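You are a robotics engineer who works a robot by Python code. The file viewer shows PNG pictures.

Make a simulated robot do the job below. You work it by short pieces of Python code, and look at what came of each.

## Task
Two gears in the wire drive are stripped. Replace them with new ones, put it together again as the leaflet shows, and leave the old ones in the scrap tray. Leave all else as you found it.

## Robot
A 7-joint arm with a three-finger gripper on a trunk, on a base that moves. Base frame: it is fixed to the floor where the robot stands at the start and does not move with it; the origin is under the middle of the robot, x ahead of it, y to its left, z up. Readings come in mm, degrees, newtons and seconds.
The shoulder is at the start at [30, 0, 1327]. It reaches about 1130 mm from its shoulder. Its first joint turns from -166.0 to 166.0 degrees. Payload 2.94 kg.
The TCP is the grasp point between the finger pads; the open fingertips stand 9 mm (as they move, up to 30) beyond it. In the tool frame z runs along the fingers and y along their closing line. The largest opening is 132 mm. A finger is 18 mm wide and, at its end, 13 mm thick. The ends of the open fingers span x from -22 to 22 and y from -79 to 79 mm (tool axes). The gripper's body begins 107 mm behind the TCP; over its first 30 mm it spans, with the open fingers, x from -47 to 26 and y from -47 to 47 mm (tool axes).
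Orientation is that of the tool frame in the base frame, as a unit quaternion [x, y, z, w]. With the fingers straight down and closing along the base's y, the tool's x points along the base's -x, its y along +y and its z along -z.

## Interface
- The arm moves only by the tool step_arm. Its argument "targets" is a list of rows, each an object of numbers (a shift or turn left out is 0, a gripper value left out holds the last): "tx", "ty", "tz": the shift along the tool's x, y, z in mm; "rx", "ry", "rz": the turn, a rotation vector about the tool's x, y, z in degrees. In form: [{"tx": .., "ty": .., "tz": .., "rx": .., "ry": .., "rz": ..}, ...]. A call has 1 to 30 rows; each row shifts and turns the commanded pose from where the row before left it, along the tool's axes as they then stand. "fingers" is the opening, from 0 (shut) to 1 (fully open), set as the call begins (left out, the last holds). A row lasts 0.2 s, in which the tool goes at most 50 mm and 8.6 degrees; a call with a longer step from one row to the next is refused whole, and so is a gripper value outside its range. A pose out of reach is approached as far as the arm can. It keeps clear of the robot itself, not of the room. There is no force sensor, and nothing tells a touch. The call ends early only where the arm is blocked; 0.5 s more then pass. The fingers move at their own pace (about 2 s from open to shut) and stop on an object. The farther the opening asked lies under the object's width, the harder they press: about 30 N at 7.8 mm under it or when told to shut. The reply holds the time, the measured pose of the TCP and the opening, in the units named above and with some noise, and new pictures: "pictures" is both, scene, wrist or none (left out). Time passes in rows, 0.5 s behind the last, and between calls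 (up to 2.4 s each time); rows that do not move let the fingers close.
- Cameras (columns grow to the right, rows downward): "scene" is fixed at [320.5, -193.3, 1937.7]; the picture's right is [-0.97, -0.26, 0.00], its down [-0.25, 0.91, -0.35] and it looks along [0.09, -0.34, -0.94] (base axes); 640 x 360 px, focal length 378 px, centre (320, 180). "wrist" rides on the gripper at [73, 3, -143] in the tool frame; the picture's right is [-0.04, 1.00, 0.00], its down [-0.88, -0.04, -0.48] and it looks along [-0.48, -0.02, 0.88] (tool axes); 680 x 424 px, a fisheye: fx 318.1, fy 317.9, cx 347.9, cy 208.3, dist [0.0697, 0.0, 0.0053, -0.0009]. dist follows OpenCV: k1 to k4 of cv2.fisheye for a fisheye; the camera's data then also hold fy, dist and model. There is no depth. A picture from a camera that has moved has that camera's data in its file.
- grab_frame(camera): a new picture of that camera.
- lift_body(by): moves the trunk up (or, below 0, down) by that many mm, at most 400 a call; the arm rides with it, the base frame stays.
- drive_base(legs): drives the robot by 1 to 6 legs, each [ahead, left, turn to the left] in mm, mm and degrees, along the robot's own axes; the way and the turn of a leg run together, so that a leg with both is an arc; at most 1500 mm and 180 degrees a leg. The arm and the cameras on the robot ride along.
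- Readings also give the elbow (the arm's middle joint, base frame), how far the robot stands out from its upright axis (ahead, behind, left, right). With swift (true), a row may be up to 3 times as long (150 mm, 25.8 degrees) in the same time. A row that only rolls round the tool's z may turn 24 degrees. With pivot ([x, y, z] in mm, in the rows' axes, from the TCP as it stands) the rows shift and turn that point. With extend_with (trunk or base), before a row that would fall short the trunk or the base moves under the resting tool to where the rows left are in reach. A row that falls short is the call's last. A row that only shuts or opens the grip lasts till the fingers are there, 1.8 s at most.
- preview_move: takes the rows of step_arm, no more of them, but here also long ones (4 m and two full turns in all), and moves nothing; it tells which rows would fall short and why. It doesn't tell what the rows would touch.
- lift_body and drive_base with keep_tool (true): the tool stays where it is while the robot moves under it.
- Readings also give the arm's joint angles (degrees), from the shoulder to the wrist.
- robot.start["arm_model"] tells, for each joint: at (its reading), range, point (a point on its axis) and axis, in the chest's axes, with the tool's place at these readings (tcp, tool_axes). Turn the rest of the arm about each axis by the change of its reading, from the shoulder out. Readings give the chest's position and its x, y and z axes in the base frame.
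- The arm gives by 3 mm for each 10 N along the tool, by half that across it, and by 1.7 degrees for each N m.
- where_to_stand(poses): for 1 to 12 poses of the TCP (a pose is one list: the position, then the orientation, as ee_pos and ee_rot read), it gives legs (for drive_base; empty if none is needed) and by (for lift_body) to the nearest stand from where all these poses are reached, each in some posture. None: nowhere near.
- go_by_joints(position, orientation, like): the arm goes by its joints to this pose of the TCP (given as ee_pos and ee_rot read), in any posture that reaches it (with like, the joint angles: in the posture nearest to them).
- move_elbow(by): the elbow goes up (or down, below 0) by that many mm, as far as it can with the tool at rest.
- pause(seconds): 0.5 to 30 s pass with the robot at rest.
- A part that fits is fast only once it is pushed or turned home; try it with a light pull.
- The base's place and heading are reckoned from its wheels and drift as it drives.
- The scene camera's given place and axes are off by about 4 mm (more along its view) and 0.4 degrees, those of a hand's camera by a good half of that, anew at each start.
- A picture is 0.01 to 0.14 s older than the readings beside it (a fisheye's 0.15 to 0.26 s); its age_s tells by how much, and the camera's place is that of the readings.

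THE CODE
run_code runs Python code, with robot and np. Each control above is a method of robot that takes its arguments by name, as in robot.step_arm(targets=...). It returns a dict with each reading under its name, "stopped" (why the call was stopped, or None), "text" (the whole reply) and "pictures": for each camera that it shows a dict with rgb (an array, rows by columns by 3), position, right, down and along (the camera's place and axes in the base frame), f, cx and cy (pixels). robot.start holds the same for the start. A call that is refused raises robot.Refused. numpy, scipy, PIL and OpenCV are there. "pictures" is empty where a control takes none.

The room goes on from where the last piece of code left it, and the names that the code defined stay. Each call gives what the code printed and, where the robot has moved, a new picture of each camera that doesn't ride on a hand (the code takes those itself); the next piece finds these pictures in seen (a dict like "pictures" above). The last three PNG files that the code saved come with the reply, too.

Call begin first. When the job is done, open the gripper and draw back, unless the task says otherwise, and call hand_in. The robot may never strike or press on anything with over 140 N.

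Request:
begin()

```text
The code runs in /workdir/runs/start0.
clock: 0.0
ee_pos: [92.6, -505.8, 1098.9]
ee_rot: [0.0, 1.0, 0.001, -0.001]
width: 132.0
joint angles: [83.1, 14.3, 27.1, 103.5, 0.0, 35.0, -83.1]
elbow: [58.1, -232.0, 1685.9]
trunk travel left (down, up): [-391.0, 149.0]
robot x, y, heading: [-0.9, -1.4, -0.1]
stands out: [270.0, 270.0, 270.0, 594.0]
chest position: [1.1, -5.1, 1326.9]
chest axes: [[1.0, 0.0, -0.001], [0.0, 1.0, 0.003], [0.001, -0.003, 1.0]]
at 0 s; pictures: scene
```

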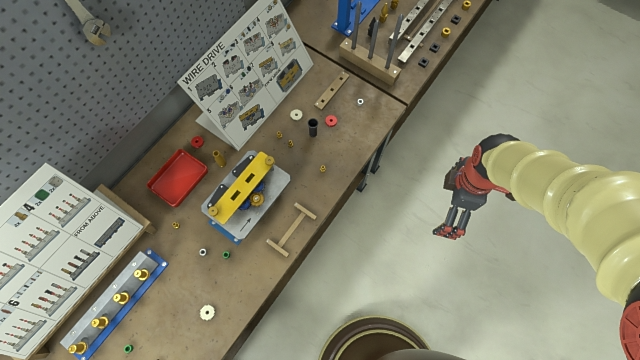

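```python
import numpy as np, cv2, json
from PIL import Image
s=robot.start
for k,v in s.items():
    if k!='pictures': print(k,':',v)
for c,p in s['pictures'].items():
    print(c,{k:(v if k!='rgb' else v.shape) for k,v in p.items()})
im=s['pictures']['scene']['rgb']
Image.fromarray(im).resize((1920,1080),Image.LANCZOS).save('scene0.png')
w=robot.grab_frame(camera='wrist')
p=w['pictures']['wrist']
print({k:(v if k!='rgb' else v.shape) for k,v in p.items()})
Image.fromarray(p['rgb']).save('w0.png')
```

```text
stopped : None
text : clock: 0.0
ee_pos: [92.6, -505.8, 1098.9]
ee_rot: [0.0, 1.0, 0.001, -0.001]
width: 132.0
joint angles: [83.1, 14.3, 27.1, 103.5, 0.0, 35.0, -83.1]
elbow: [58.1, -232.0, 1685.9]
trunk travel left (down, up): [-391.0, 149.0]
robot x, y, heading: [-0.9, -1.4, -0.1]
stands out: [270.0, 270.0, 270.0, 594.0]
chest position: [1.1, -5.1, 1326.9]
chest axes: [[1.0, 0.0, -0.001], [0.0, 1.0, 0.003], [0.001, -0.003, 1.0]]
clock : 0.0
ee_pos : [92.6, -505.8, 1098.9]
ee_rot : [0.0, 1.0, 0.001, -0.001]
width : 132.0
joint angles : [83.1, 14.3, 27.1, 103.5, 0.0, 35.0, -83.1]
elbow : [58.1, -232.0, 1685.9]
trunk travel left (down, up) : [-391.0, 149.0]
robot x, y, heading : [-0.9, -1.4, -0.1]
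stands out : [270.0, 270.0, 270.0, 594.0]
chest position : [1.1, -5.1, 1326.9]
chest axes : [[1.0, 0.0, -0.001], [0.0, 1.0, 0.003], [0.001, -0.003, 1.0]]
arm_model : {'at': [83.1, 14.33, 27.12, 103.46, -0.03, 34.98, -83.08], 'range': [[-164.0, 164.0], [-84.0, 118.0], [-26.0, 95.0], [2.0, 147.0], [-164.0, 164.0], [-115.0, 115.0], [-172.0, 172.0]], 'point': [[28.9, 3.4, -176.9], [28.7, 4.0, 1.1], [35.1, -50.3, 217.9], [56.5, -227.8, 358.5], [69.8, -337.2, 274.7], [89.5, -498.1, 45.5], [89.5, -498.4, -24.5]], 'axis': [[0.001, -0.003, -1.0], [0.9927, 0.1202, 0.0006], [0.9927, 0.1202, 0.0006], [0.9927, 0.1202, 0.0006], [0.0699, -0.5731, -0.8165], [0.9927, 0.1206, 0.0003], [0.0009, -0.0049, -1.0]], 'slides': [False, False, False, False, False, False, False], 'tcp': [89.7, -499.4, -222.5], 'tool_axes': [[-1.0, -0.0001, -0.0009], [-0.0001, 1.0, -0.0049], [0.0009, -0.0049, -1.0]]}
scene {'position': array([ 320.5, -193.3, 1937.7]), 'right': array([-0.9652, -0.2615,  0.    ]), 'down': array([-0.2452,  0.905 , -0.3477]), 'along': array([ 0.0909, -0.3356, -0.9376]), 'f': 378.2, 'cx': 320.0, 'cy': 180.0, 'age_s': 0.074, 'rgb': (360, 640, 3)}
wrist {'position': array([  18.6, -501.7, 1241.7]), 'right': array([4.330e-02, 9.991e-01, 8.000e-04]), 'down': array([ 0.8795, -0.0385,  0.4744]), 'along': array([ 0.474 , -0.0198, -0.8803]), 'f': 318.1, 'cx': 347.9, 'cy': 208.3, 'fy': 317.9, 'dist': array([ 0.0697,  0.    ,  0.0053, -0.0009]), 'model': 'fisheye', 'age_s': 0.192, 'rgb': (424, 680, 3)}
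{'position': array([  18.6, -501.7, 1241.7]), 'right': array([4.330e-02, 9.991e-01, 8.000e-04]), 'down': array([ 0.8795, -0.0385,  0.4744]), 'along': array([ 0.474 , -0.0198, -0.8803]), 'f': 318.1, 'cx': 347.9, 'cy': 208.3, 'fy': 317.9, 'dist': array([ 0.0697,  0.    ,  0.0053, -0.0009]), 'model': 'fisheye', 'age_s': 0.192, 'rgb': (424, 680, 3)}
at 0 s; pictures: scene0.png, w0.png
```

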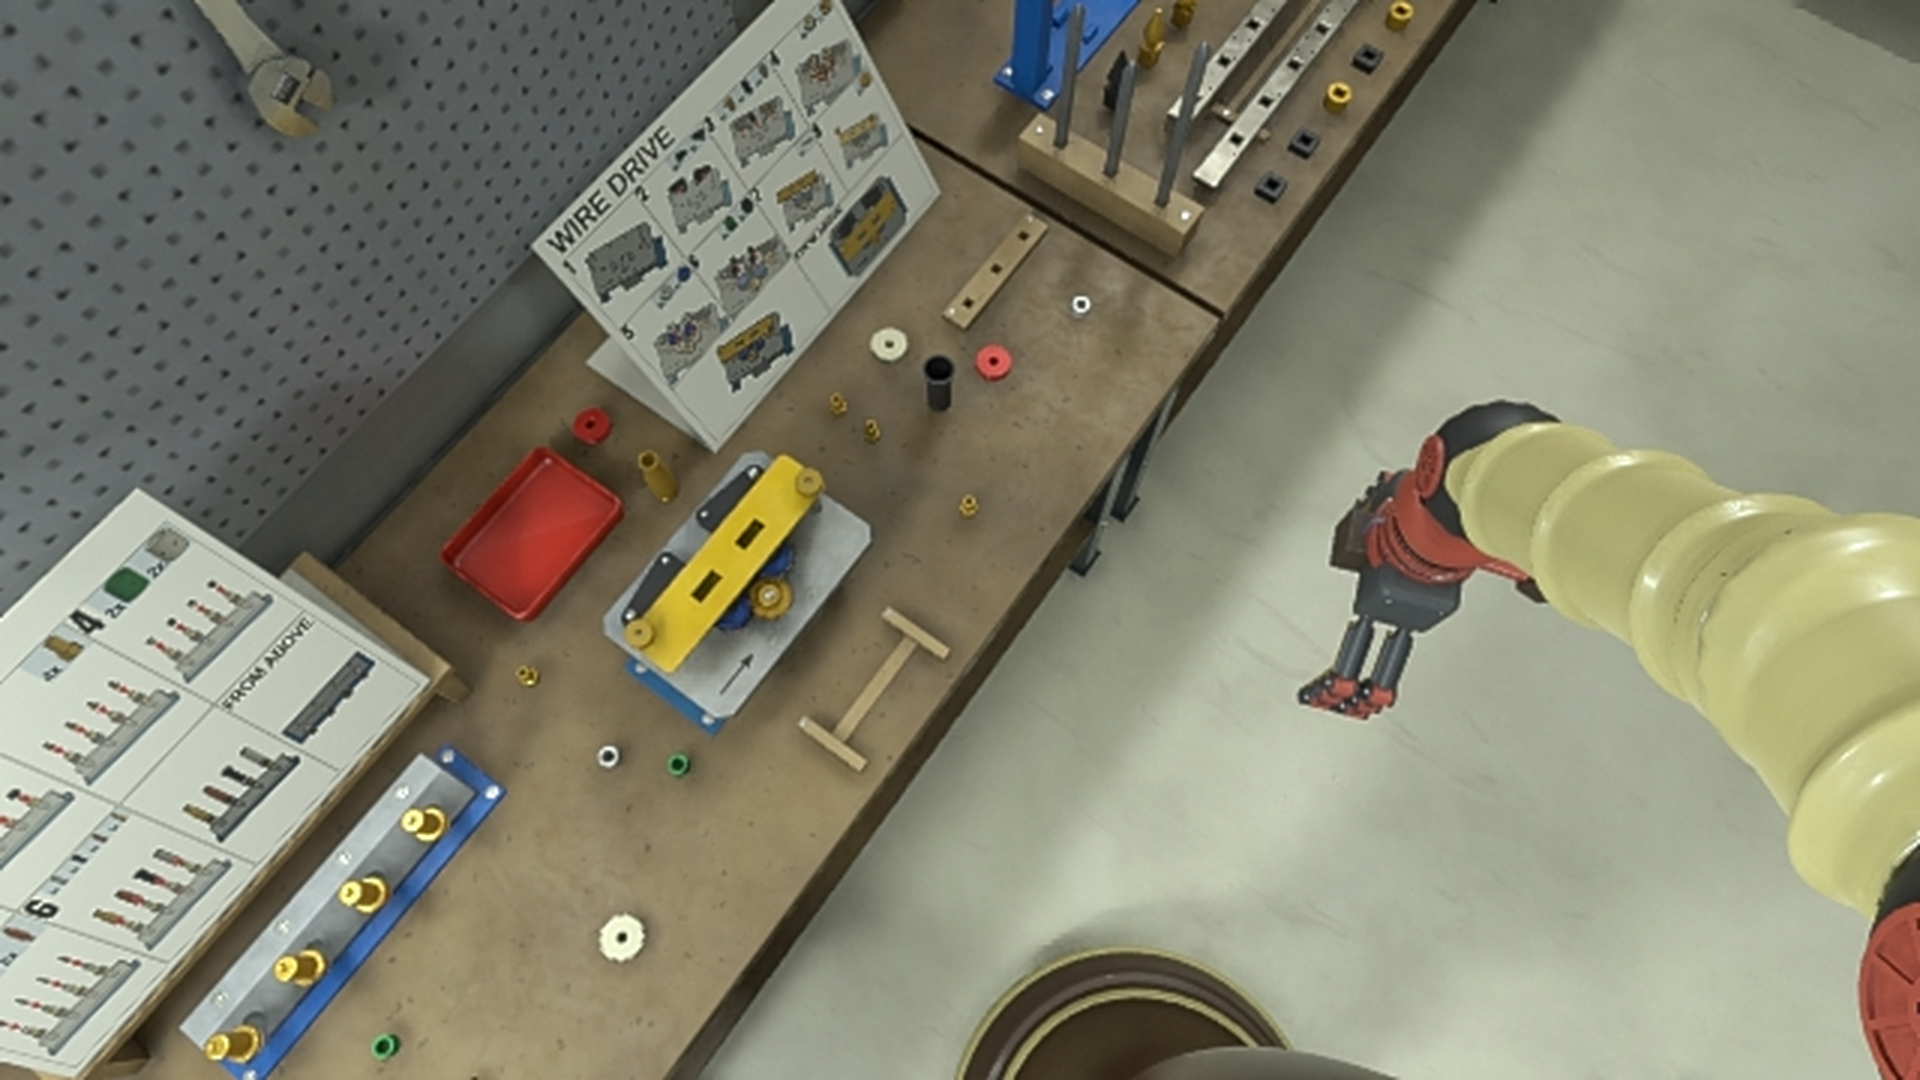

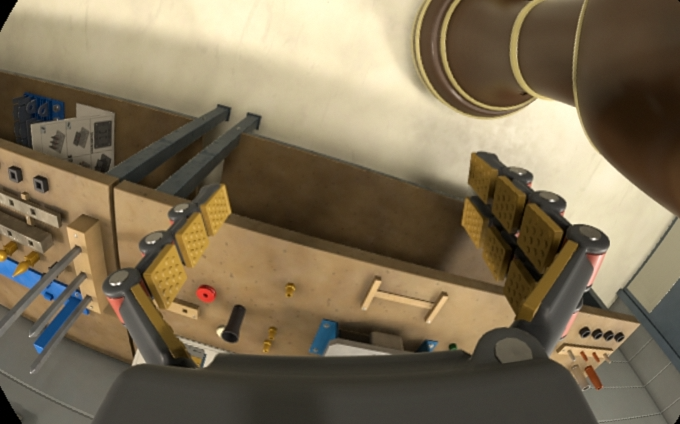

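```python
from scipy.spatial.transform import Rotation as Rot
def ray(p,u,v):
    if p.get('model')=='fisheye':
        K=np.array([[p['f'],0,p['cx']],[0,p['fy'],p['cy']],[0,0,1.]])
        xd=(u-p['cx'])/p['f']; yd=(v-p['cy'])/p['fy']
        td=np.hypot(xd,yd); k=p['dist']; t=td
        for i in range(20):
            f=t*(1+k[0]*t**2+k[1]*t**4+k[2]*t**6+k[3]*t**8)-td
            df=1+3*k[0]*t**2+5*k[1]*t**4+7*k[2]*t**6+9*k[3]*t**8
            t-=f/df
        if td<1e-9: c=np.array([0,0,1.])
        else: c=np.array([np.sin(t)*xd/td,np.sin(t)*yd/td,np.cos(t)])
    else:
        c=np.array([(u-p['cx'])/p['f'],(v-p['cy'])/p['f'],1.]); c/=np.linalg.norm(c)
    d=c[0]*np.array(p['right'])+c[1]*np.array(p['down'])+c[2]*np.array(p['along'])
    return np.array(p['position'],float),d/np.linalg.norm(d)
def proj(p,X):
    X=np.asarray(X,float)
    d=X-np.array(p['position'])
    x=d@np.array(p['right']);y=d@np.array(p['down']);z=d@np.array(p['along'])
    if p.get('model')=='fisheye':
        r=np.hypot(x,y); t=np.arctan2(r,z);k=p['dist']
        td=t*(1+k[0]*t**2+k[1]*t**4+k[2]*t**6+k[3]*t**8)
        r=np.maximum(r,1e-9)
        return np.stack([p['cx']+p['f']*td*x/r,p['cy']+p['fy']*td*y/r],-1)
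    return np.stack([p['cx']+p['f']*x/z,p['cy']+p['f']*y/z],-1)
def onz(p,u,v,z):
    o,d=ray(p,u,v); return o+d*(z-o[2])/d[2]
def tri(obs):
    A=np.zeros((3,3));b=np.zeros(3);rs=[]
    for p,u,v in obs:
        o,d=ray(p,u,v);M=np.eye(3)-np.outer(d,d);A+=M;b+=M@o;rs.append((o,M))
    X=np.linalg.solve(A,b)
    return X,[round(float(np.linalg.norm(M@(X-o))),2) for o,M in rs]
S0=s['pictures']['scene'];W0=p
np.set_printoptions(precision=2,suppress=True,linewidth=160)
print(tri([(S0,331,120.7),(W0,206,293)]))
print(tri([(S0,968/3,505/3),(W0,290,289)]))
print(tri([(S0,1215/3,320/3),(W0,116,180)]))
print(tri([(S0,945/3,652/3),(W0,377,279)]))
```

```text
(array([ 453.17, -821.17,  784.7 ]), [4.88, 4.88])
(array([ 432.47, -636.63,  794.53]), [6.83, 6.83])
(array([ 211.53, -988.19,  721.46]), [1.48, 1.48])
(array([ 410.8 , -471.06,  798.48]), [7.16, 7.16])
at 0 s; pictures: none, as the robot has not moved
```

```python
def ortho(p,z,c,ex,ey,W,H,res):
    # c centre (x,y); ex: picture right, ey: picture up
    uu,vv=np.meshgrid((np.arange(W)-W/2)*res,(H/2-np.arange(H))*res)
    X=np.zeros((H,W,3));X[...,:2]=np.array(c)+uu[...,None]*np.array(ex)+vv[...,None]*np.array(ey);X[...,2]=z
    m=proj(p,X).astype(np.float32)
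    return cv2.remap(p['rgb'],m[...,0],m[...,1],cv2.INTER_CUBIC)
for n,(u,v) in dict(edge1=(1215,320),edge2=(665,1078),pl1=(725,717),pl2=(870,535),pl3=(755,452),pl4=(605,625),tray=(533,533),leafL=(717,450),leafR=(940,192),wg=(622,937),wg2=(888,343),rg=(993,362),rg2=(591,425)).items():
    print(n,onz(S0,u/3,v/3,780))
o=ortho(S0,780,(600,-600),(0,-1),(1,0),1400,1000,1.0)
Image.fromarray(o).save('ortho.png')
```

```text
edge1 [ 216.09 -951.44  780.  ]
edge2 [557.39 -23.69 780.  ]
pl1 [ 615.3  -357.01  780.  ]
pl2 [ 528.95 -587.64  780.  ]
pl3 [ 681.95 -649.12  780.  ]
pl4 [ 770.45 -416.73  780.  ]
tray [ 884.42 -493.75  780.  ]
leafL [ 723.87 -640.32  780.  ]
leafR [  575.63 -1041.17   780.  ]
wg [ 640.33 -128.86  780.  ]
wg2 [ 577.48 -821.67  780.  ]
rg [ 453.3  -829.39  780.  ]
rg2 [ 871.74 -632.44  780.  ]
at 0 s; pictures: ortho.png
```

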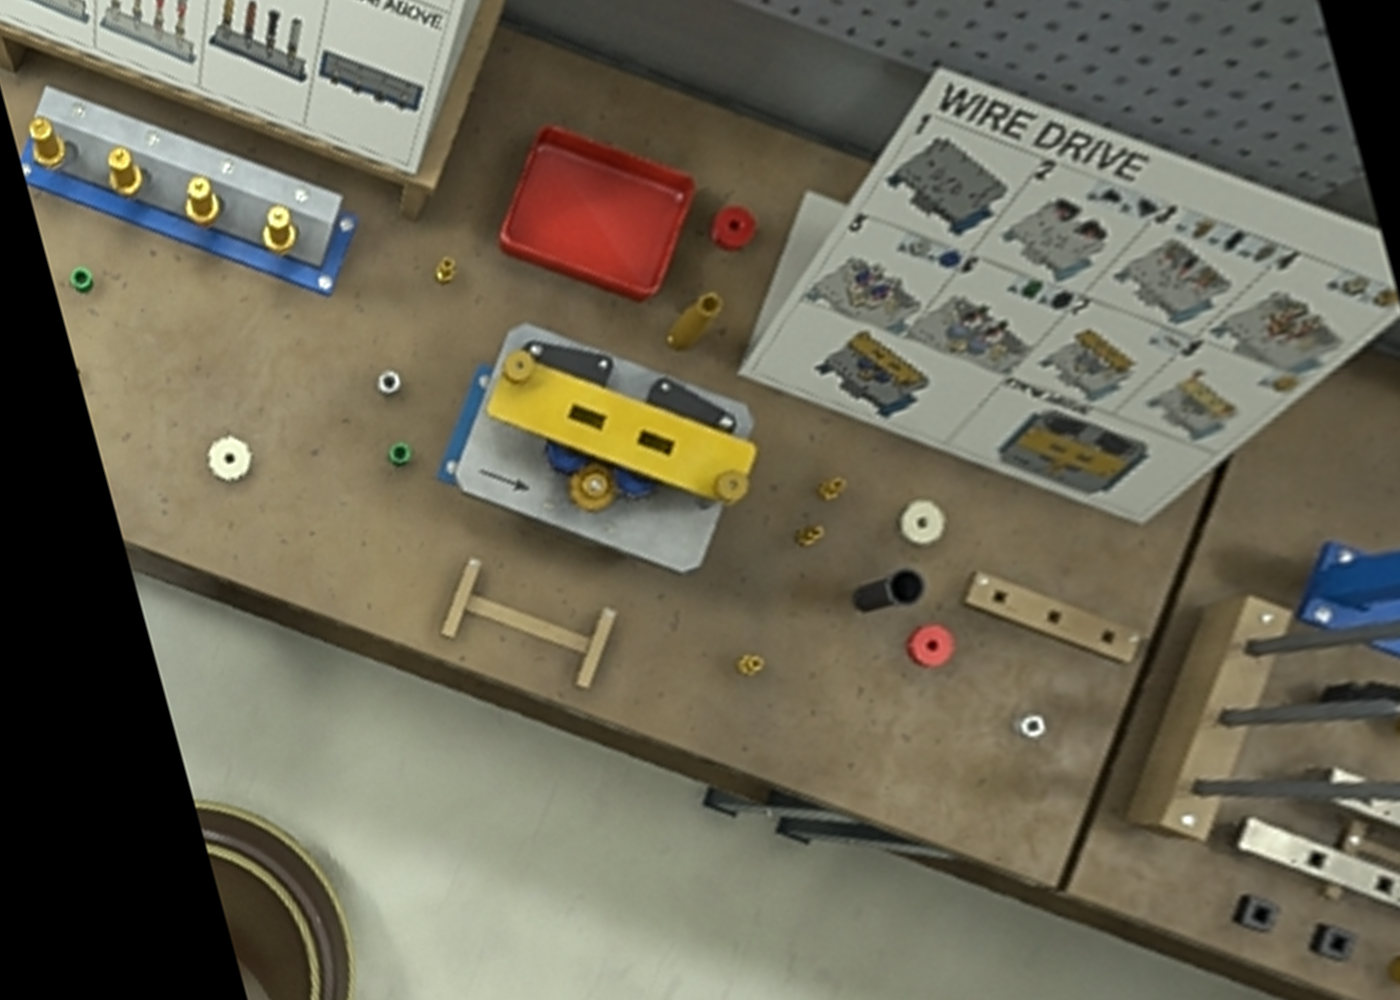

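```python
YAW0=-20.2
def setbench(y):
    global Bn,Ba,RB,YAW0
    YAW0=y
    Bn=np.array([np.cos(np.radians(y)),np.sin(np.radians(y)),0]);Ba=np.array([Bn[1],-Bn[0],0]);RB=np.stack([Ba,Bn,[0,0,1.]],1)
setbench(-20.2)
def toB(X): return np.asarray(X,float)@RB
def frB(X): return np.asarray(X,float)@RB.T
R0=np.diag([-1.,1,-1])
def Rt(yaw=0,tilt=0,roll=0):
    # yaw relative to bench; tilt: fingers lean away from the camera side
    return Rot.from_euler('z',YAW0+yaw,degrees=True).as_matrix()@Rot.from_euler('y',-tilt,degrees=True).as_matrix()@Rot.from_euler('x',roll,degrees=True).as_matrix()@R0
last=dict(w)
print(w.keys())
CAMT=np.array([73,3,-143.])
def onplane(p,u,v,P0,N):
    o,d=ray(p,u,v);return o+d*((P0-o)@N)/(d@N)
L=onz(S0,717/3,450/3,780);Rr=onz(S0,940/3,192/3,780)
TL=onplane(S0,533/3,243/3,L,Ba)
print(toB(L),toB(Rr),toB(TL))
for n,(u,v) in dict(pl1=(725,717),pl2=(870,535),pl3=(755,452),pl4=(605,625),tray=(533,533),wg=(622,937),wg2=(888,343),rg=(993,362),rg2=(591,425)).items():
    print(n,toB(onz(S0,u/3,v/3,780)))
```

```text
dict_keys(['stopped', 'text', 'taken', 'pictures'])
[350.98 900.44 780.  ] [778.37 899.74 780.  ] [ 350.98 1052.63 1045.61]
pl1 [122.59 700.73 780.  ]
pl2 [368.85 699.33 780.  ]
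pl3 [373.72 864.14 780.  ]
pl4 [125.07 866.96 780.  ]
tray [ 157.99 1000.51  780.  ]
wg [-100.18  645.44  780.  ]
wg2 [571.73 825.69 780.  ]
rg [621.85 711.81 780.  ]
rg2 [ 292.53 1036.5   780.  ]
at 0 s; pictures: none, as the robot has not moved
```

```python
st={'r':robot.start}
def pose():
    r=st['r'];return np.array(r['ee_pos'],float),Rot.from_quat(r['ee_rot']).as_matrix()
def rows_to(P0,R0_,P1,R1,step=40,ang=7):
    rv=Rot.from_matrix(R0_.T@R1).as_rotvec(degrees=True)
    n=max(1,int(np.ceil(max(np.linalg.norm(P1-P0)/step,np.linalg.norm(rv)/ang))))
    rows=[];R=R0_.copy();d=(P1-P0)/n;dr=rv/n
    for i in range(n):
        t=R.T@d
        rows.append(dict(tx=float(t[0]),ty=float(t[1]),tz=float(t[2]),rx=float(dr[0]),ry=float(dr[1]),rz=float(dr[2])))
        R=R@Rot.from_rotvec(dr,degrees=True).as_matrix()
    return rows
def show():
    P,R=pose();r=st['r']
    print('B',toB(P),'w',r['width'],'j',r['joint angles'],'t',r['clock'],'stop',r['stopped'])
def go(Pb,R=None,step=40,ang=7,fingers=None,quiet=False,**kw):
    P0,Rc=pose()
    if R is None: R=Rc
    P1=frB(Pb)
    rows=rows_to(P0,Rc,P1,R,step,ang)
    for i in range(0,len(rows),30):
        a=dict(targets=rows[i:i+30]);a.update(kw)
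        if fingers is not None:a['fingers']=fingers
        r=robot.step_arm(**a);st['r']=r
        if r['stopped']: print('STOPPED',r['text']);break
    P,Rn=pose()
    if not quiet:
        show();print('  err',toB(P-P1),Rot.from_matrix(Rn@R.T).as_rotvec(degrees=True)@RB)
    return r
def prev(Pb,R):
    P0,Rc=pose();rows=rows_to(P0,Rc,frB(Pb),R,200,40)
    print(robot.preview_move(targets=rows)['text'])
shots={}
def snap(name,scale=2,rot=True,save=True):
    p=robot.grab_frame(camera='wrist')['pictures']['wrist'];shots[name]=p
    p['ee']=pose()
    if save:
        im=Image.fromarray(p['rgb'])
        if rot: im=im.rotate(180)
        im.resize((680*scale,424*scale),Image.LANCZOS).save(name+'.png')
    return p
def camgo(Cb,R,**kw):
    return go(toB(frB(Cb)-R@CAMT),R,**kw)
R=Rt(0,31.3)
T=toB(frB([565,647,1103])-R@CAMT);print(T)
prev(T,R)
```

```text
[ 568.    783.67 1018.74]
every row is in reach
at 0 s; pictures: scene
```

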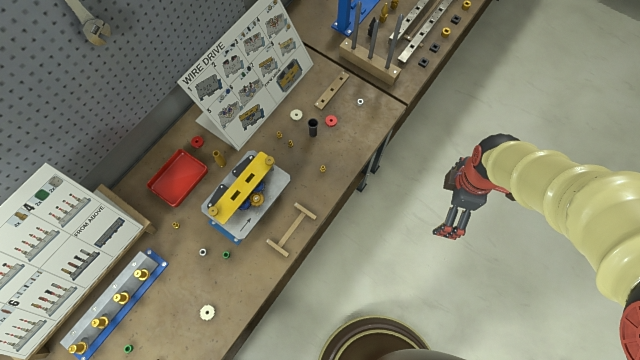

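```python
go([568,760,1050],R)
p=snap('leaf0')
```

```text
B [ 568.38  759.58 1051.5 ] w 132.0 j [64.6, 66.0, 9.2, 41.5, 31.7, 43.8, -64.1] t 3.9 stop None
  err [ 0.38 -0.42  1.5 ] [ 0.09 -0.23  0.15]
at 4 s; pictures: scene, leaf0.png
```

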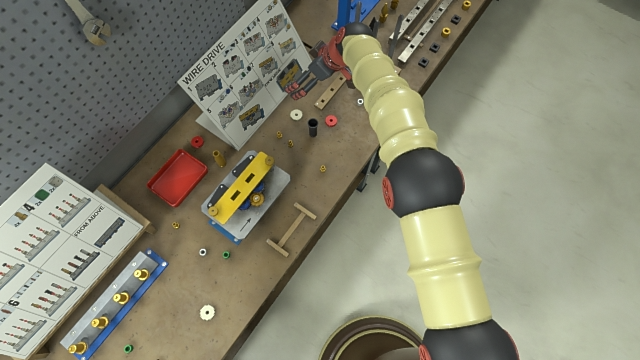

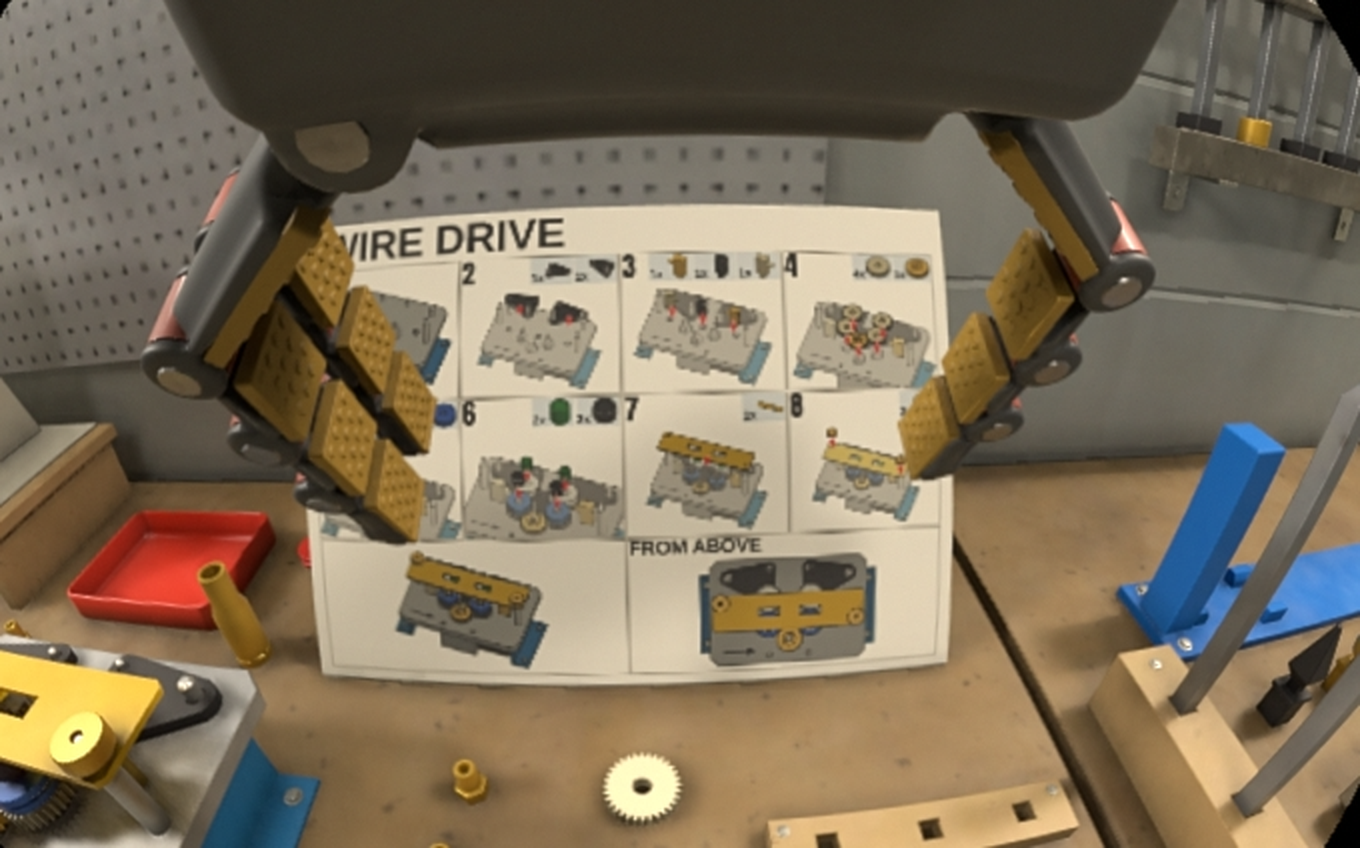

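```python
d=frB([270,160,0]);print(d)
r=robot.drive_base(legs=[[float(d[0]),float(d[1]),0]],keep_tool=True);st['r']=r
print(r['text'])
print({k:(v if k!='rgb' else v.shape) for k,v in r['pictures']['scene'].items()})
p=snap('leaf1')
```

```text
[  56.93 -308.64    0.  ]
clock: 10.7
ee_pos: [515.1, -797.2, 1051.0]
ee_rot: [0.171, 0.948, -0.048, 0.265]
width: 132.0
joint angles: [55.8, 12.5, 52.2, 82.9, 72.1, 18.6, -102.6]
elbow: [239.5, -531.2, 1609.8]
trunk travel left (down, up): [-397.0, 143.0]
robot x, y, heading: [56.7, -308.3, -0.2]
stands out: [508.0, 270.0, 270.0, 563.0]
chest position: [61.6, -313.3, 1332.6]
chest axes: [[1.0, -0.0036, -0.0029], [0.0036, 1.0, 0.0024], [0.0029, -0.0024, 1.0]]
{'position': array([ 320.5, -193.3, 1937.7]), 'right': array([-0.97, -0.26,  0.  ]), 'down': array([-0.25,  0.91, -0.35]), 'along': array([ 0.09, -0.34, -0.94]), 'f': 378.2, 'cx': 320.0, 'cy': 180.0, 'age_s': 0.086, 'rgb': (360, 640, 3)}
at 11 s; pictures: scene, leaf1.png
```

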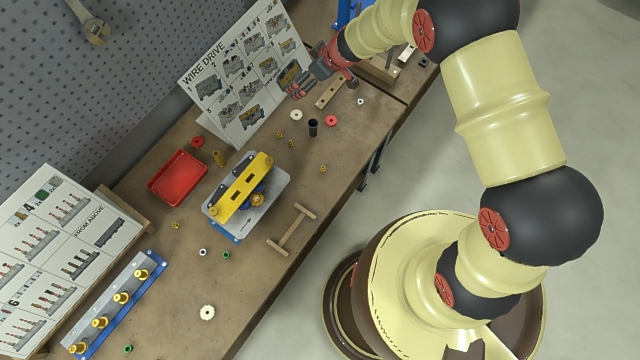

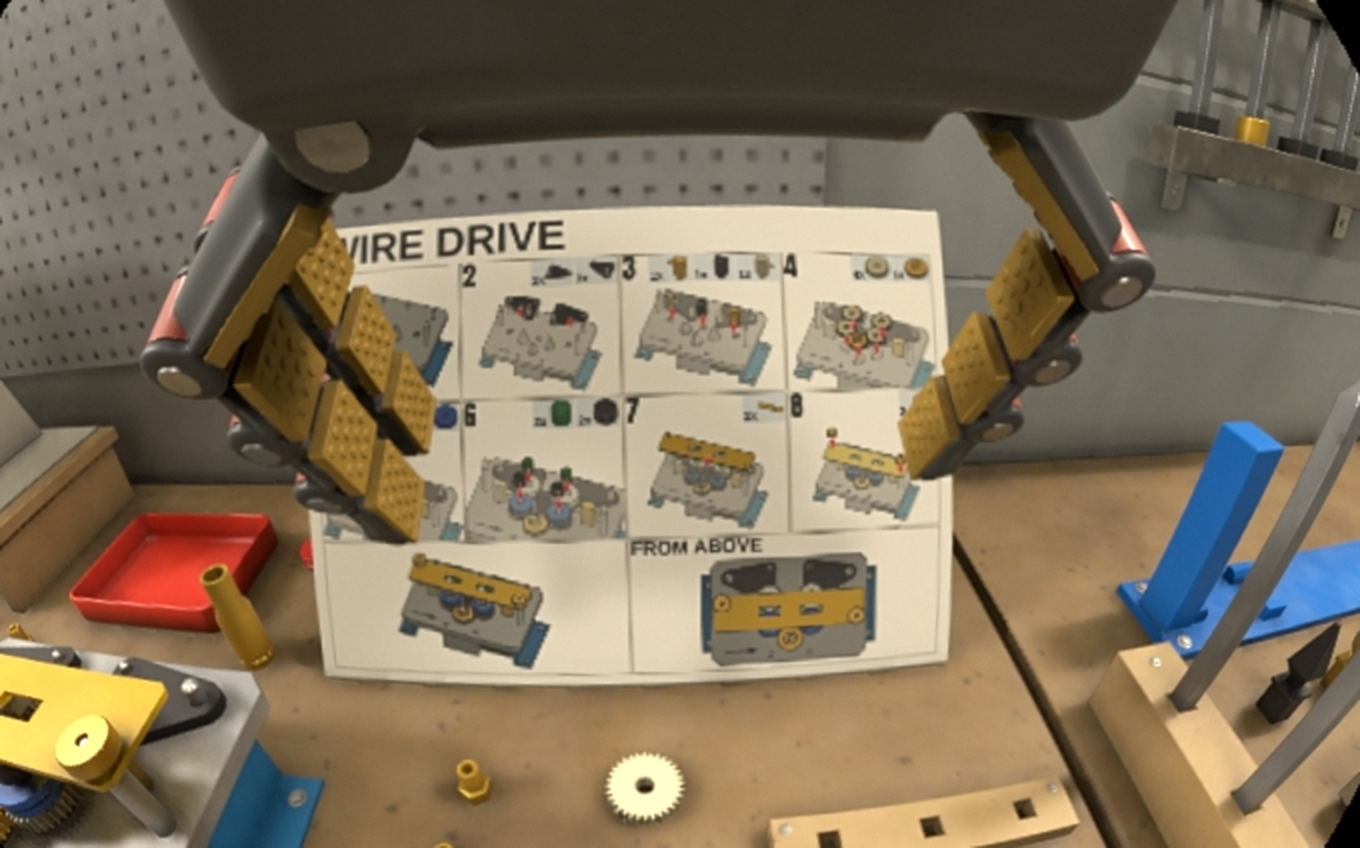

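```python
def D(name,x,y,scale=2):
    return (shots[name],679-((x+.5)/scale-.5),423-((y+.5)/scale-.5))
def triB(obs):
    X,e=tri(obs);return toB(X),e
print(triB([D('leaf1',947,660),(S0,940/3,192/3)]))
print(triB([D('leaf1',327,675),(S0,717/3,450/3)]))
print(triB([D('leaf1',646,786),(S0,888/3,343/3)]))
for z in (780,790,800):
    print(z,toB(onz(*D('leaf1',947,660),z)),toB(onz(*D('leaf1',327,675),z)))
    Pr=onz(*D('leaf1',947,660),z)
    print(toB(onplane(*D('leaf1',937,212),Pr,Ba)))
```

```text
(array([791.6 , 911.24, 752.83]), [2.89, 2.89])
(array([342.53, 882.74, 806.33]), [5.3, 5.3])
(array([558.4 , 809.33, 803.58]), [6.81, 6.81])
780 [772.5  889.48 780.  ] [324.86 896.64 780.  ]
[ 772.5  1043.45 1056.99]
790 [766.69 882.   790.  ] [331.62 888.96 790.  ]
[ 766.69 1031.65 1059.22]
800 [760.89 874.52 800.  ] [338.39 881.28 800.  ]
[ 760.89 1019.84 1061.44]
at 11 s; pictures: none, as the robot has not moved
```

```python
Nl=np.array([0,-.866,.5]);Ul=np.array([0,.5,.866]);L0=np.array([0,885,790.])
def leafview(a,u,dist):
    return L0+np.array([a,0,0])+Ul*u+Nl*dist
camgo(leafview(430,185,270),R)
p=snap('leaf2')
```

```text
B [ 430.09  881.74 1002.1 ] w 132.0 j [37.2, 23.2, 50.8, 73.4, 76.7, 9.0, -91.1] t 12.9 stop None
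  err [-2.91  1.4   1.15] [-0.06 -0.02 -0.26]
at 13 s; pictures: scene, leaf2.png
```

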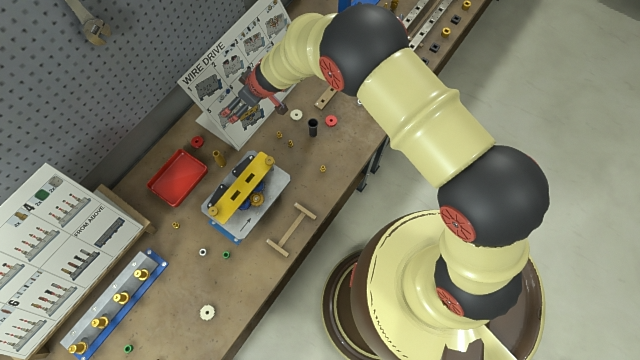

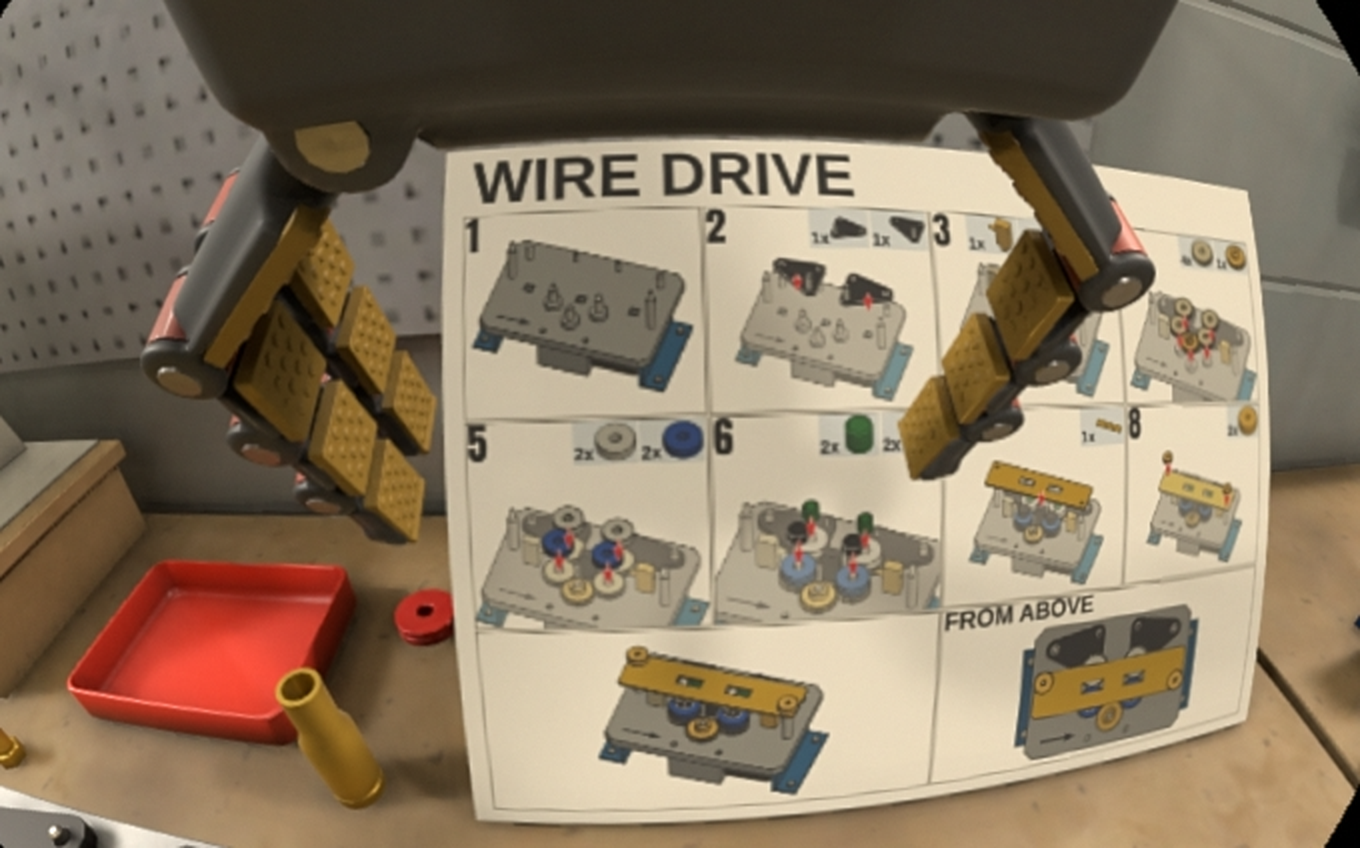

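```python
print(triB([D('leaf1',947,660),D('leaf2',1246,721)]))
print(triB([D('leaf1',327,675),D('leaf2',477,821)]))
print(triB([D('leaf1',937,212),D('leaf2',1247,191)]))
print(triB([D('leaf1',460,403),D('leaf2',710,418)]))
print(triB([D('leaf1',627,539),D('leaf2',943,609)]))
camgo(leafview(660,190,260),R)
p=snap('leaf3')
print(triB([D('leaf1',947,660),D('leaf2',1246,721)]))
```

```text
(array([758.07, 870.96, 805.18]), [0.27, 0.27])
(array([339.15, 880.23, 801.22]), [0.12, 0.12])
(array([ 760.36, 1019.4 , 1062.7 ]), [1.17, 1.17])
(array([451.59, 964.11, 962.11]), [1.13, 1.13])
(array([551.13, 920.71, 887.04]), [1.02, 1.02])
B [ 666.24  891.8  1000.3 ] w 132.0 j [55.9, 44.3, 29.3, 64.9, 51.2, 23.3, -80.7] t 15.4 stop None
  err [3.24 0.3  0.02] [0.03 0.12 0.14]
(array([758.07, 870.96, 805.18]), [0.27, 0.27])
at 15 s; pictures: scene, leaf3.png
```

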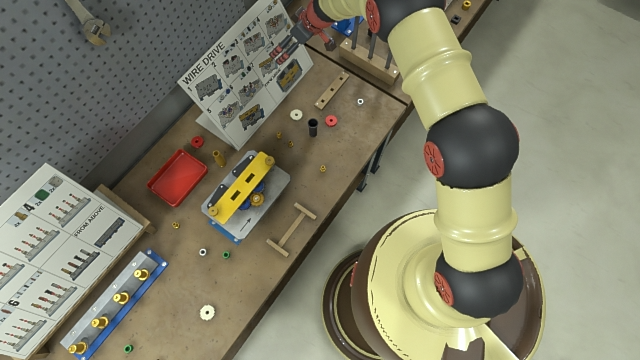

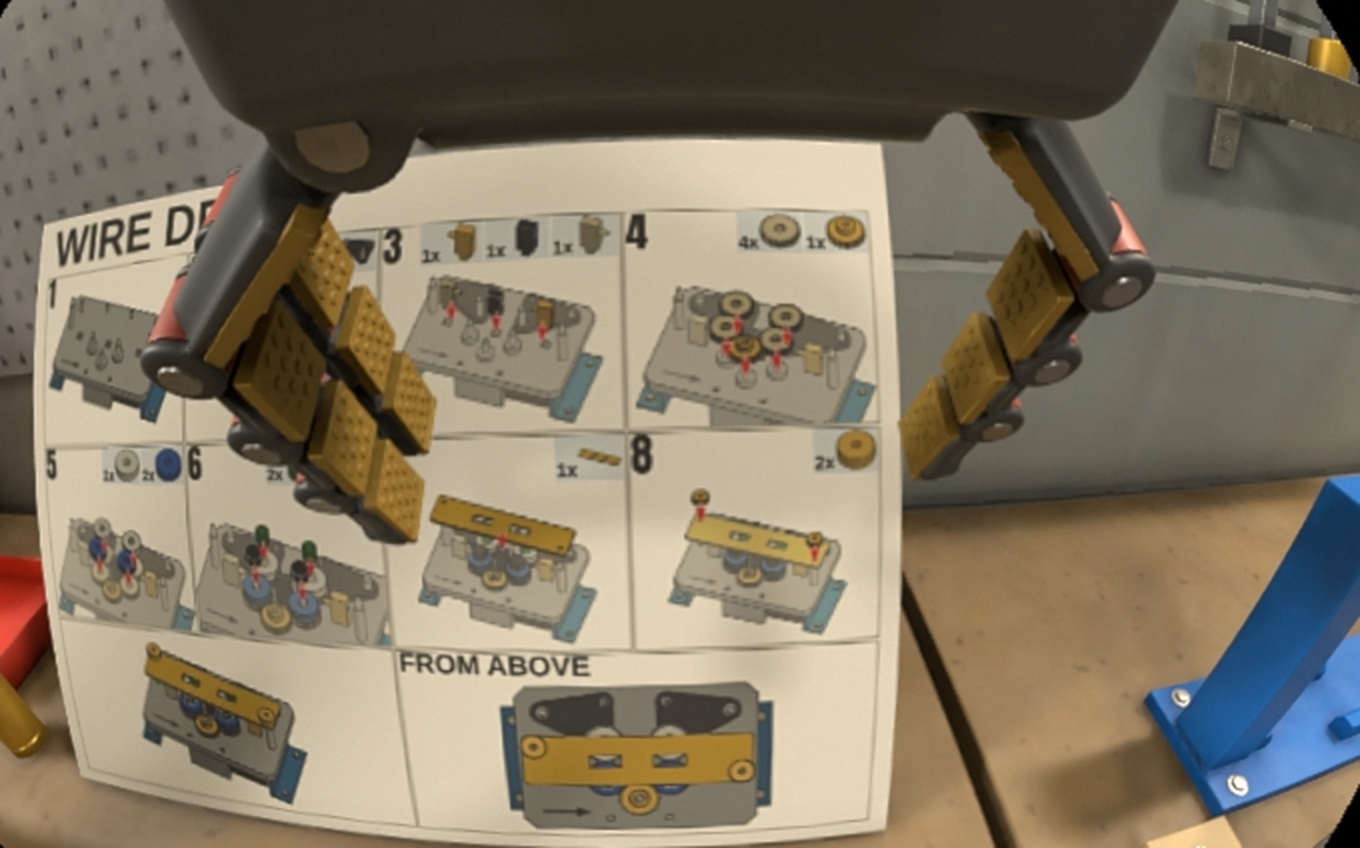

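```python
import time
La=np.array([339.15,880.23,801.2]);Lx=np.array([758.07,871,803])-La;Lx/=np.linalg.norm(Lx)
Lu=np.array([760.36,1019.4,1062.7])-np.array([758.07,871,803]);Lu-=Lx*(Lu@Lx);Lu/=np.linalg.norm(Lu);Ln=np.cross(Lx,Lu);print(Ln)
def rect(p,O,ex,ey,W,H,res):
    uu,vv=np.meshgrid((np.arange(W)-W/2)*res,(H/2-np.arange(H))*res)
    X=frB(np.array(O)+uu[...,None]*np.array(ex)+vv[...,None]*np.array(ey))
    m=proj(p,X).astype(np.float32)
    return cv2.remap(p['rgb'],m[...,0],m[...,1],cv2.INTER_CUBIC)
def avgsnap(name,n=4):
    ps=[robot.grab_frame(camera='wrist')['pictures']['wrist'] for i in range(n)]
    p=dict(ps[-1]);p['rgb']=np.mean([q['rgb'].astype(np.float32) for q in ps],0).round().astype(np.uint8)
    for k in ('position','right','down','along'):p[k]=np.mean([q[k] for q in ps],0)
    p['ee']=pose();shots[name]=p;return p
for nm,(x,u) in dict(p4=(340,200),p56=(105,135)).items():
    O=La+Lx*x+Lu*u
    camgo(O+Ln*215+Lu*10,R)
    robot.pause(seconds=0.6)
    p=avgsnap(nm)
    Image.fromarray(rect(p,O,Lx,Lu,1400,1000,0.16)).save(nm+'.png')
```

```text
[-0.02 -0.87  0.5 ]
B [ 677.33  927.11 1008.8 ] w 132.0 j [55.1, 49.9, 23.4, 60.9, 44.1, 25.8, -72.2] t 16.2 stop None
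  err [-1.67  0.12  1.4 ] [-0.11  0.07  0.26]
B [443.99 901.03 948.6 ] w 132.0 j [37.8, 28.6, 56.9, 61.4, 73.9, 9.4, -89.0] t 19.4 stop None
  err [ 0.39  1.12 -1.36] [ 0.08 -0.17 -0.06]
at 20 s; pictures: scene, p4.png, p56.png
```

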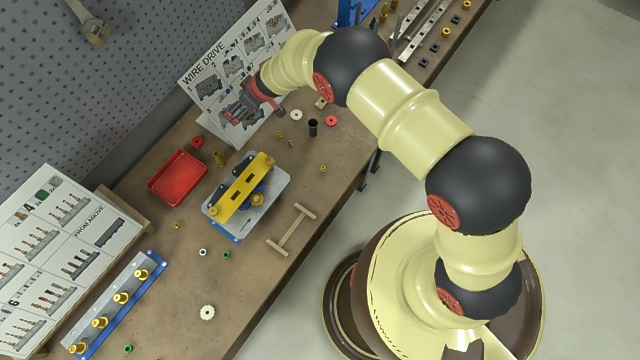

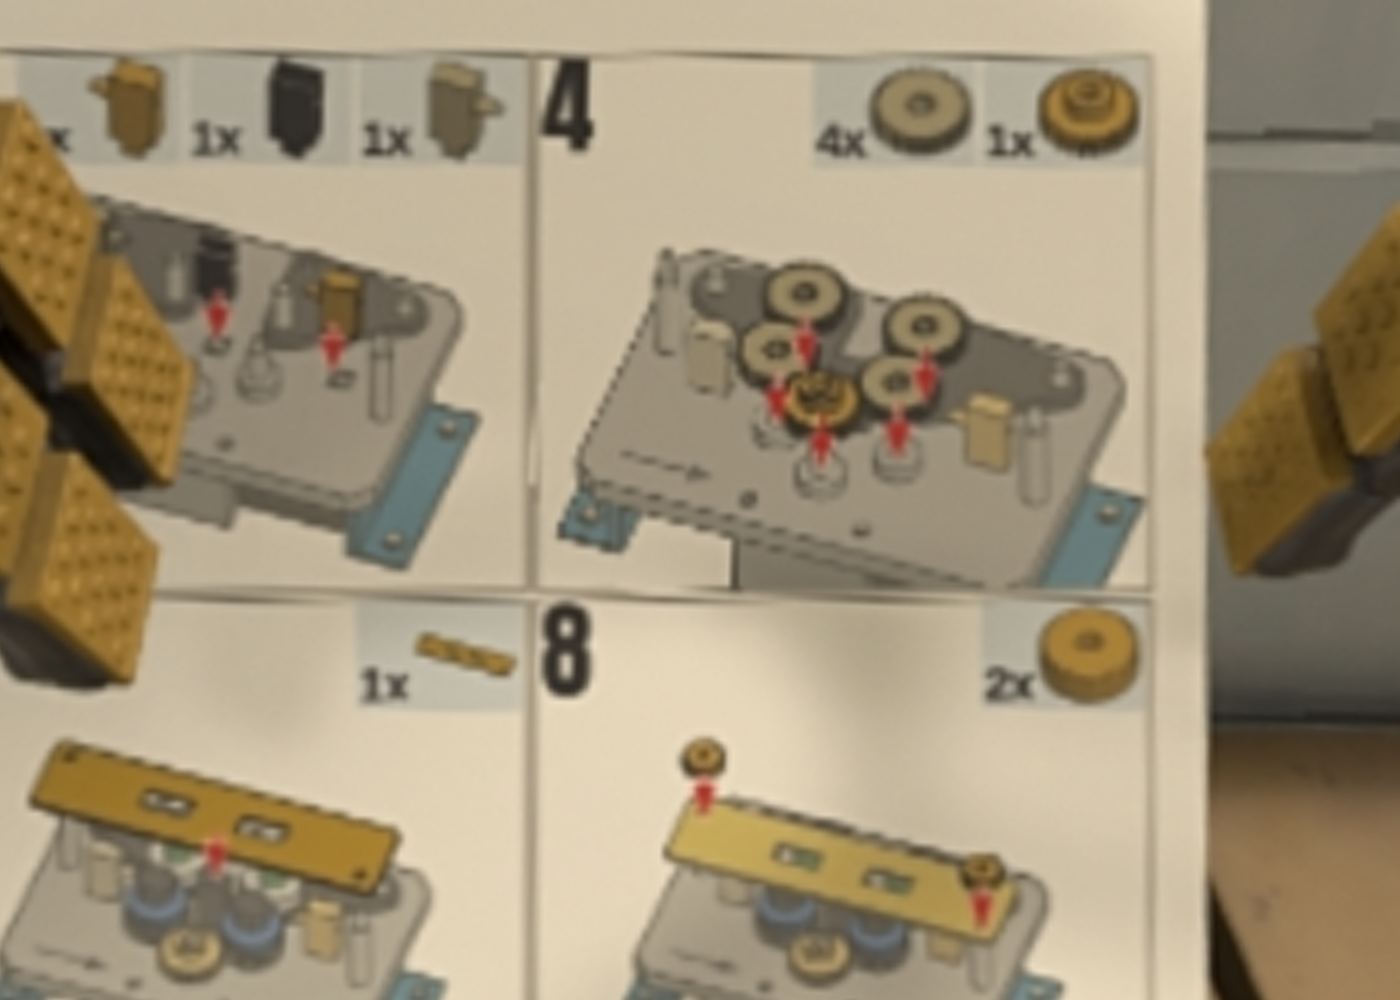

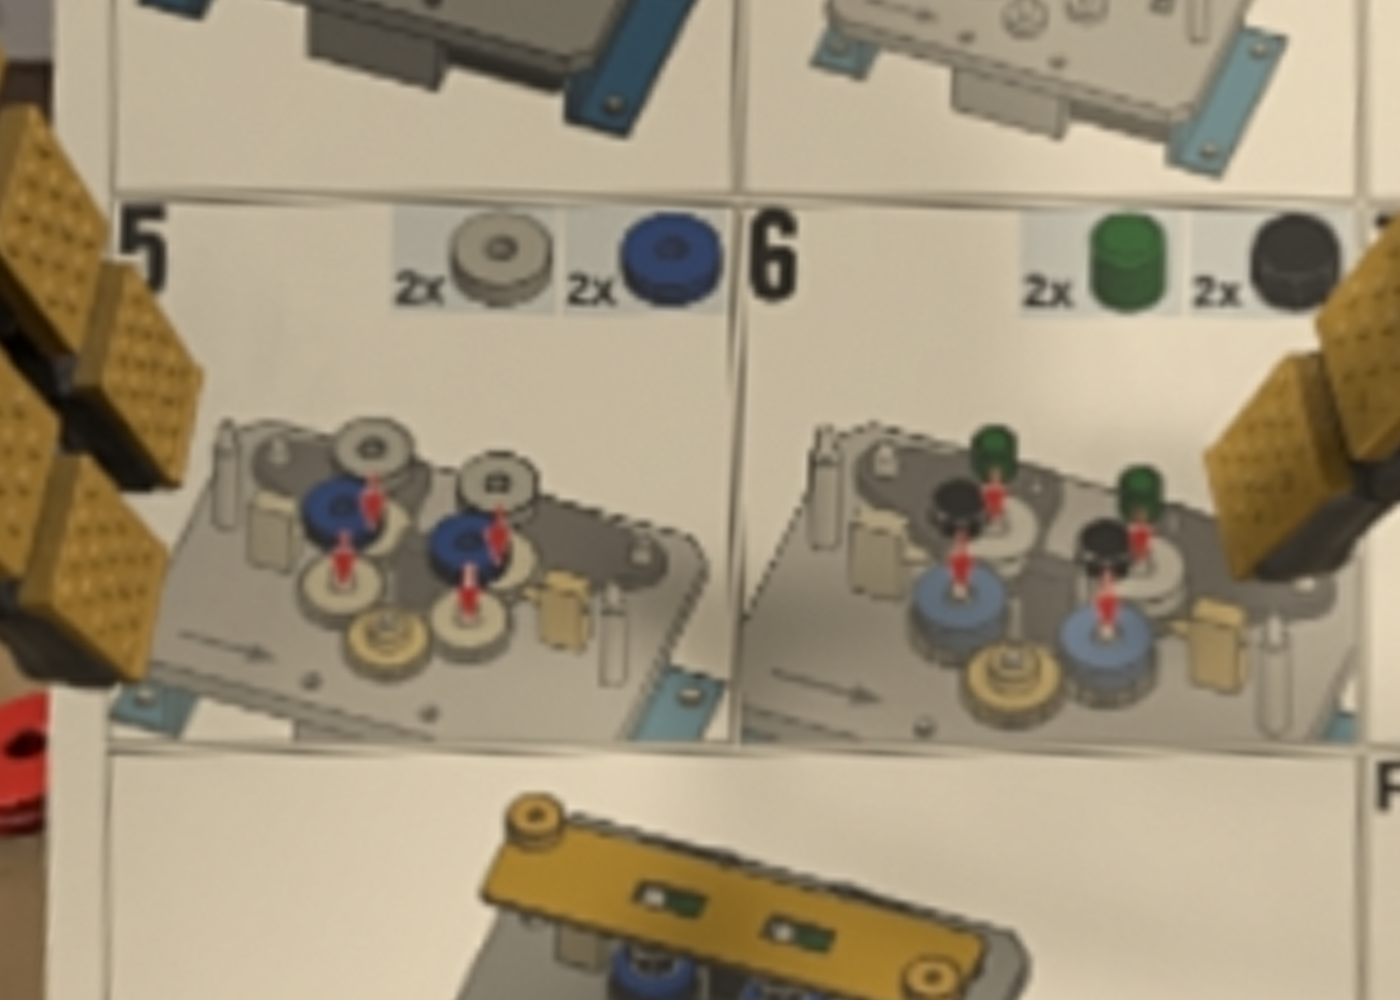

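```python
go([420,800,1040],R)
go([255,720,1000],Rt(0,0))
robot.pause(seconds=0.5)
snap('d0')
go([255,690,960],Rt(0,25))
robot.pause(seconds=0.5)
snap('d1')
```

```text
B [ 419.05  799.68 1042.  ] w 132.0 j [38.7, 1.9, 67.4, 77.7, 74.3, 9.8, -90.0] t 21.9 stop None
  err [-0.95 -0.32  2.  ] [ 0.1  -0.11 -0.3 ]
B [256.13 720.88 998.7 ] w 132.0 j [19.6, 37.1, 11.7, 109.3, 0.2, 21.5, 0.0] t 24.5 stop None
  err [ 1.13  0.88 -1.3 ] [0.11 0.02 0.28]
B [254.79 688.63 960.4 ] w 132.0 j [19.6, 32.0, 23.7, 122.6, -0.5, -23.5, 1.1] t 26.9 stop None
  err [-0.21 -1.37  0.4 ] [ 0.04  0.36 -0.01]
at 27 s; pictures: scene, d0.png, d1.png
```

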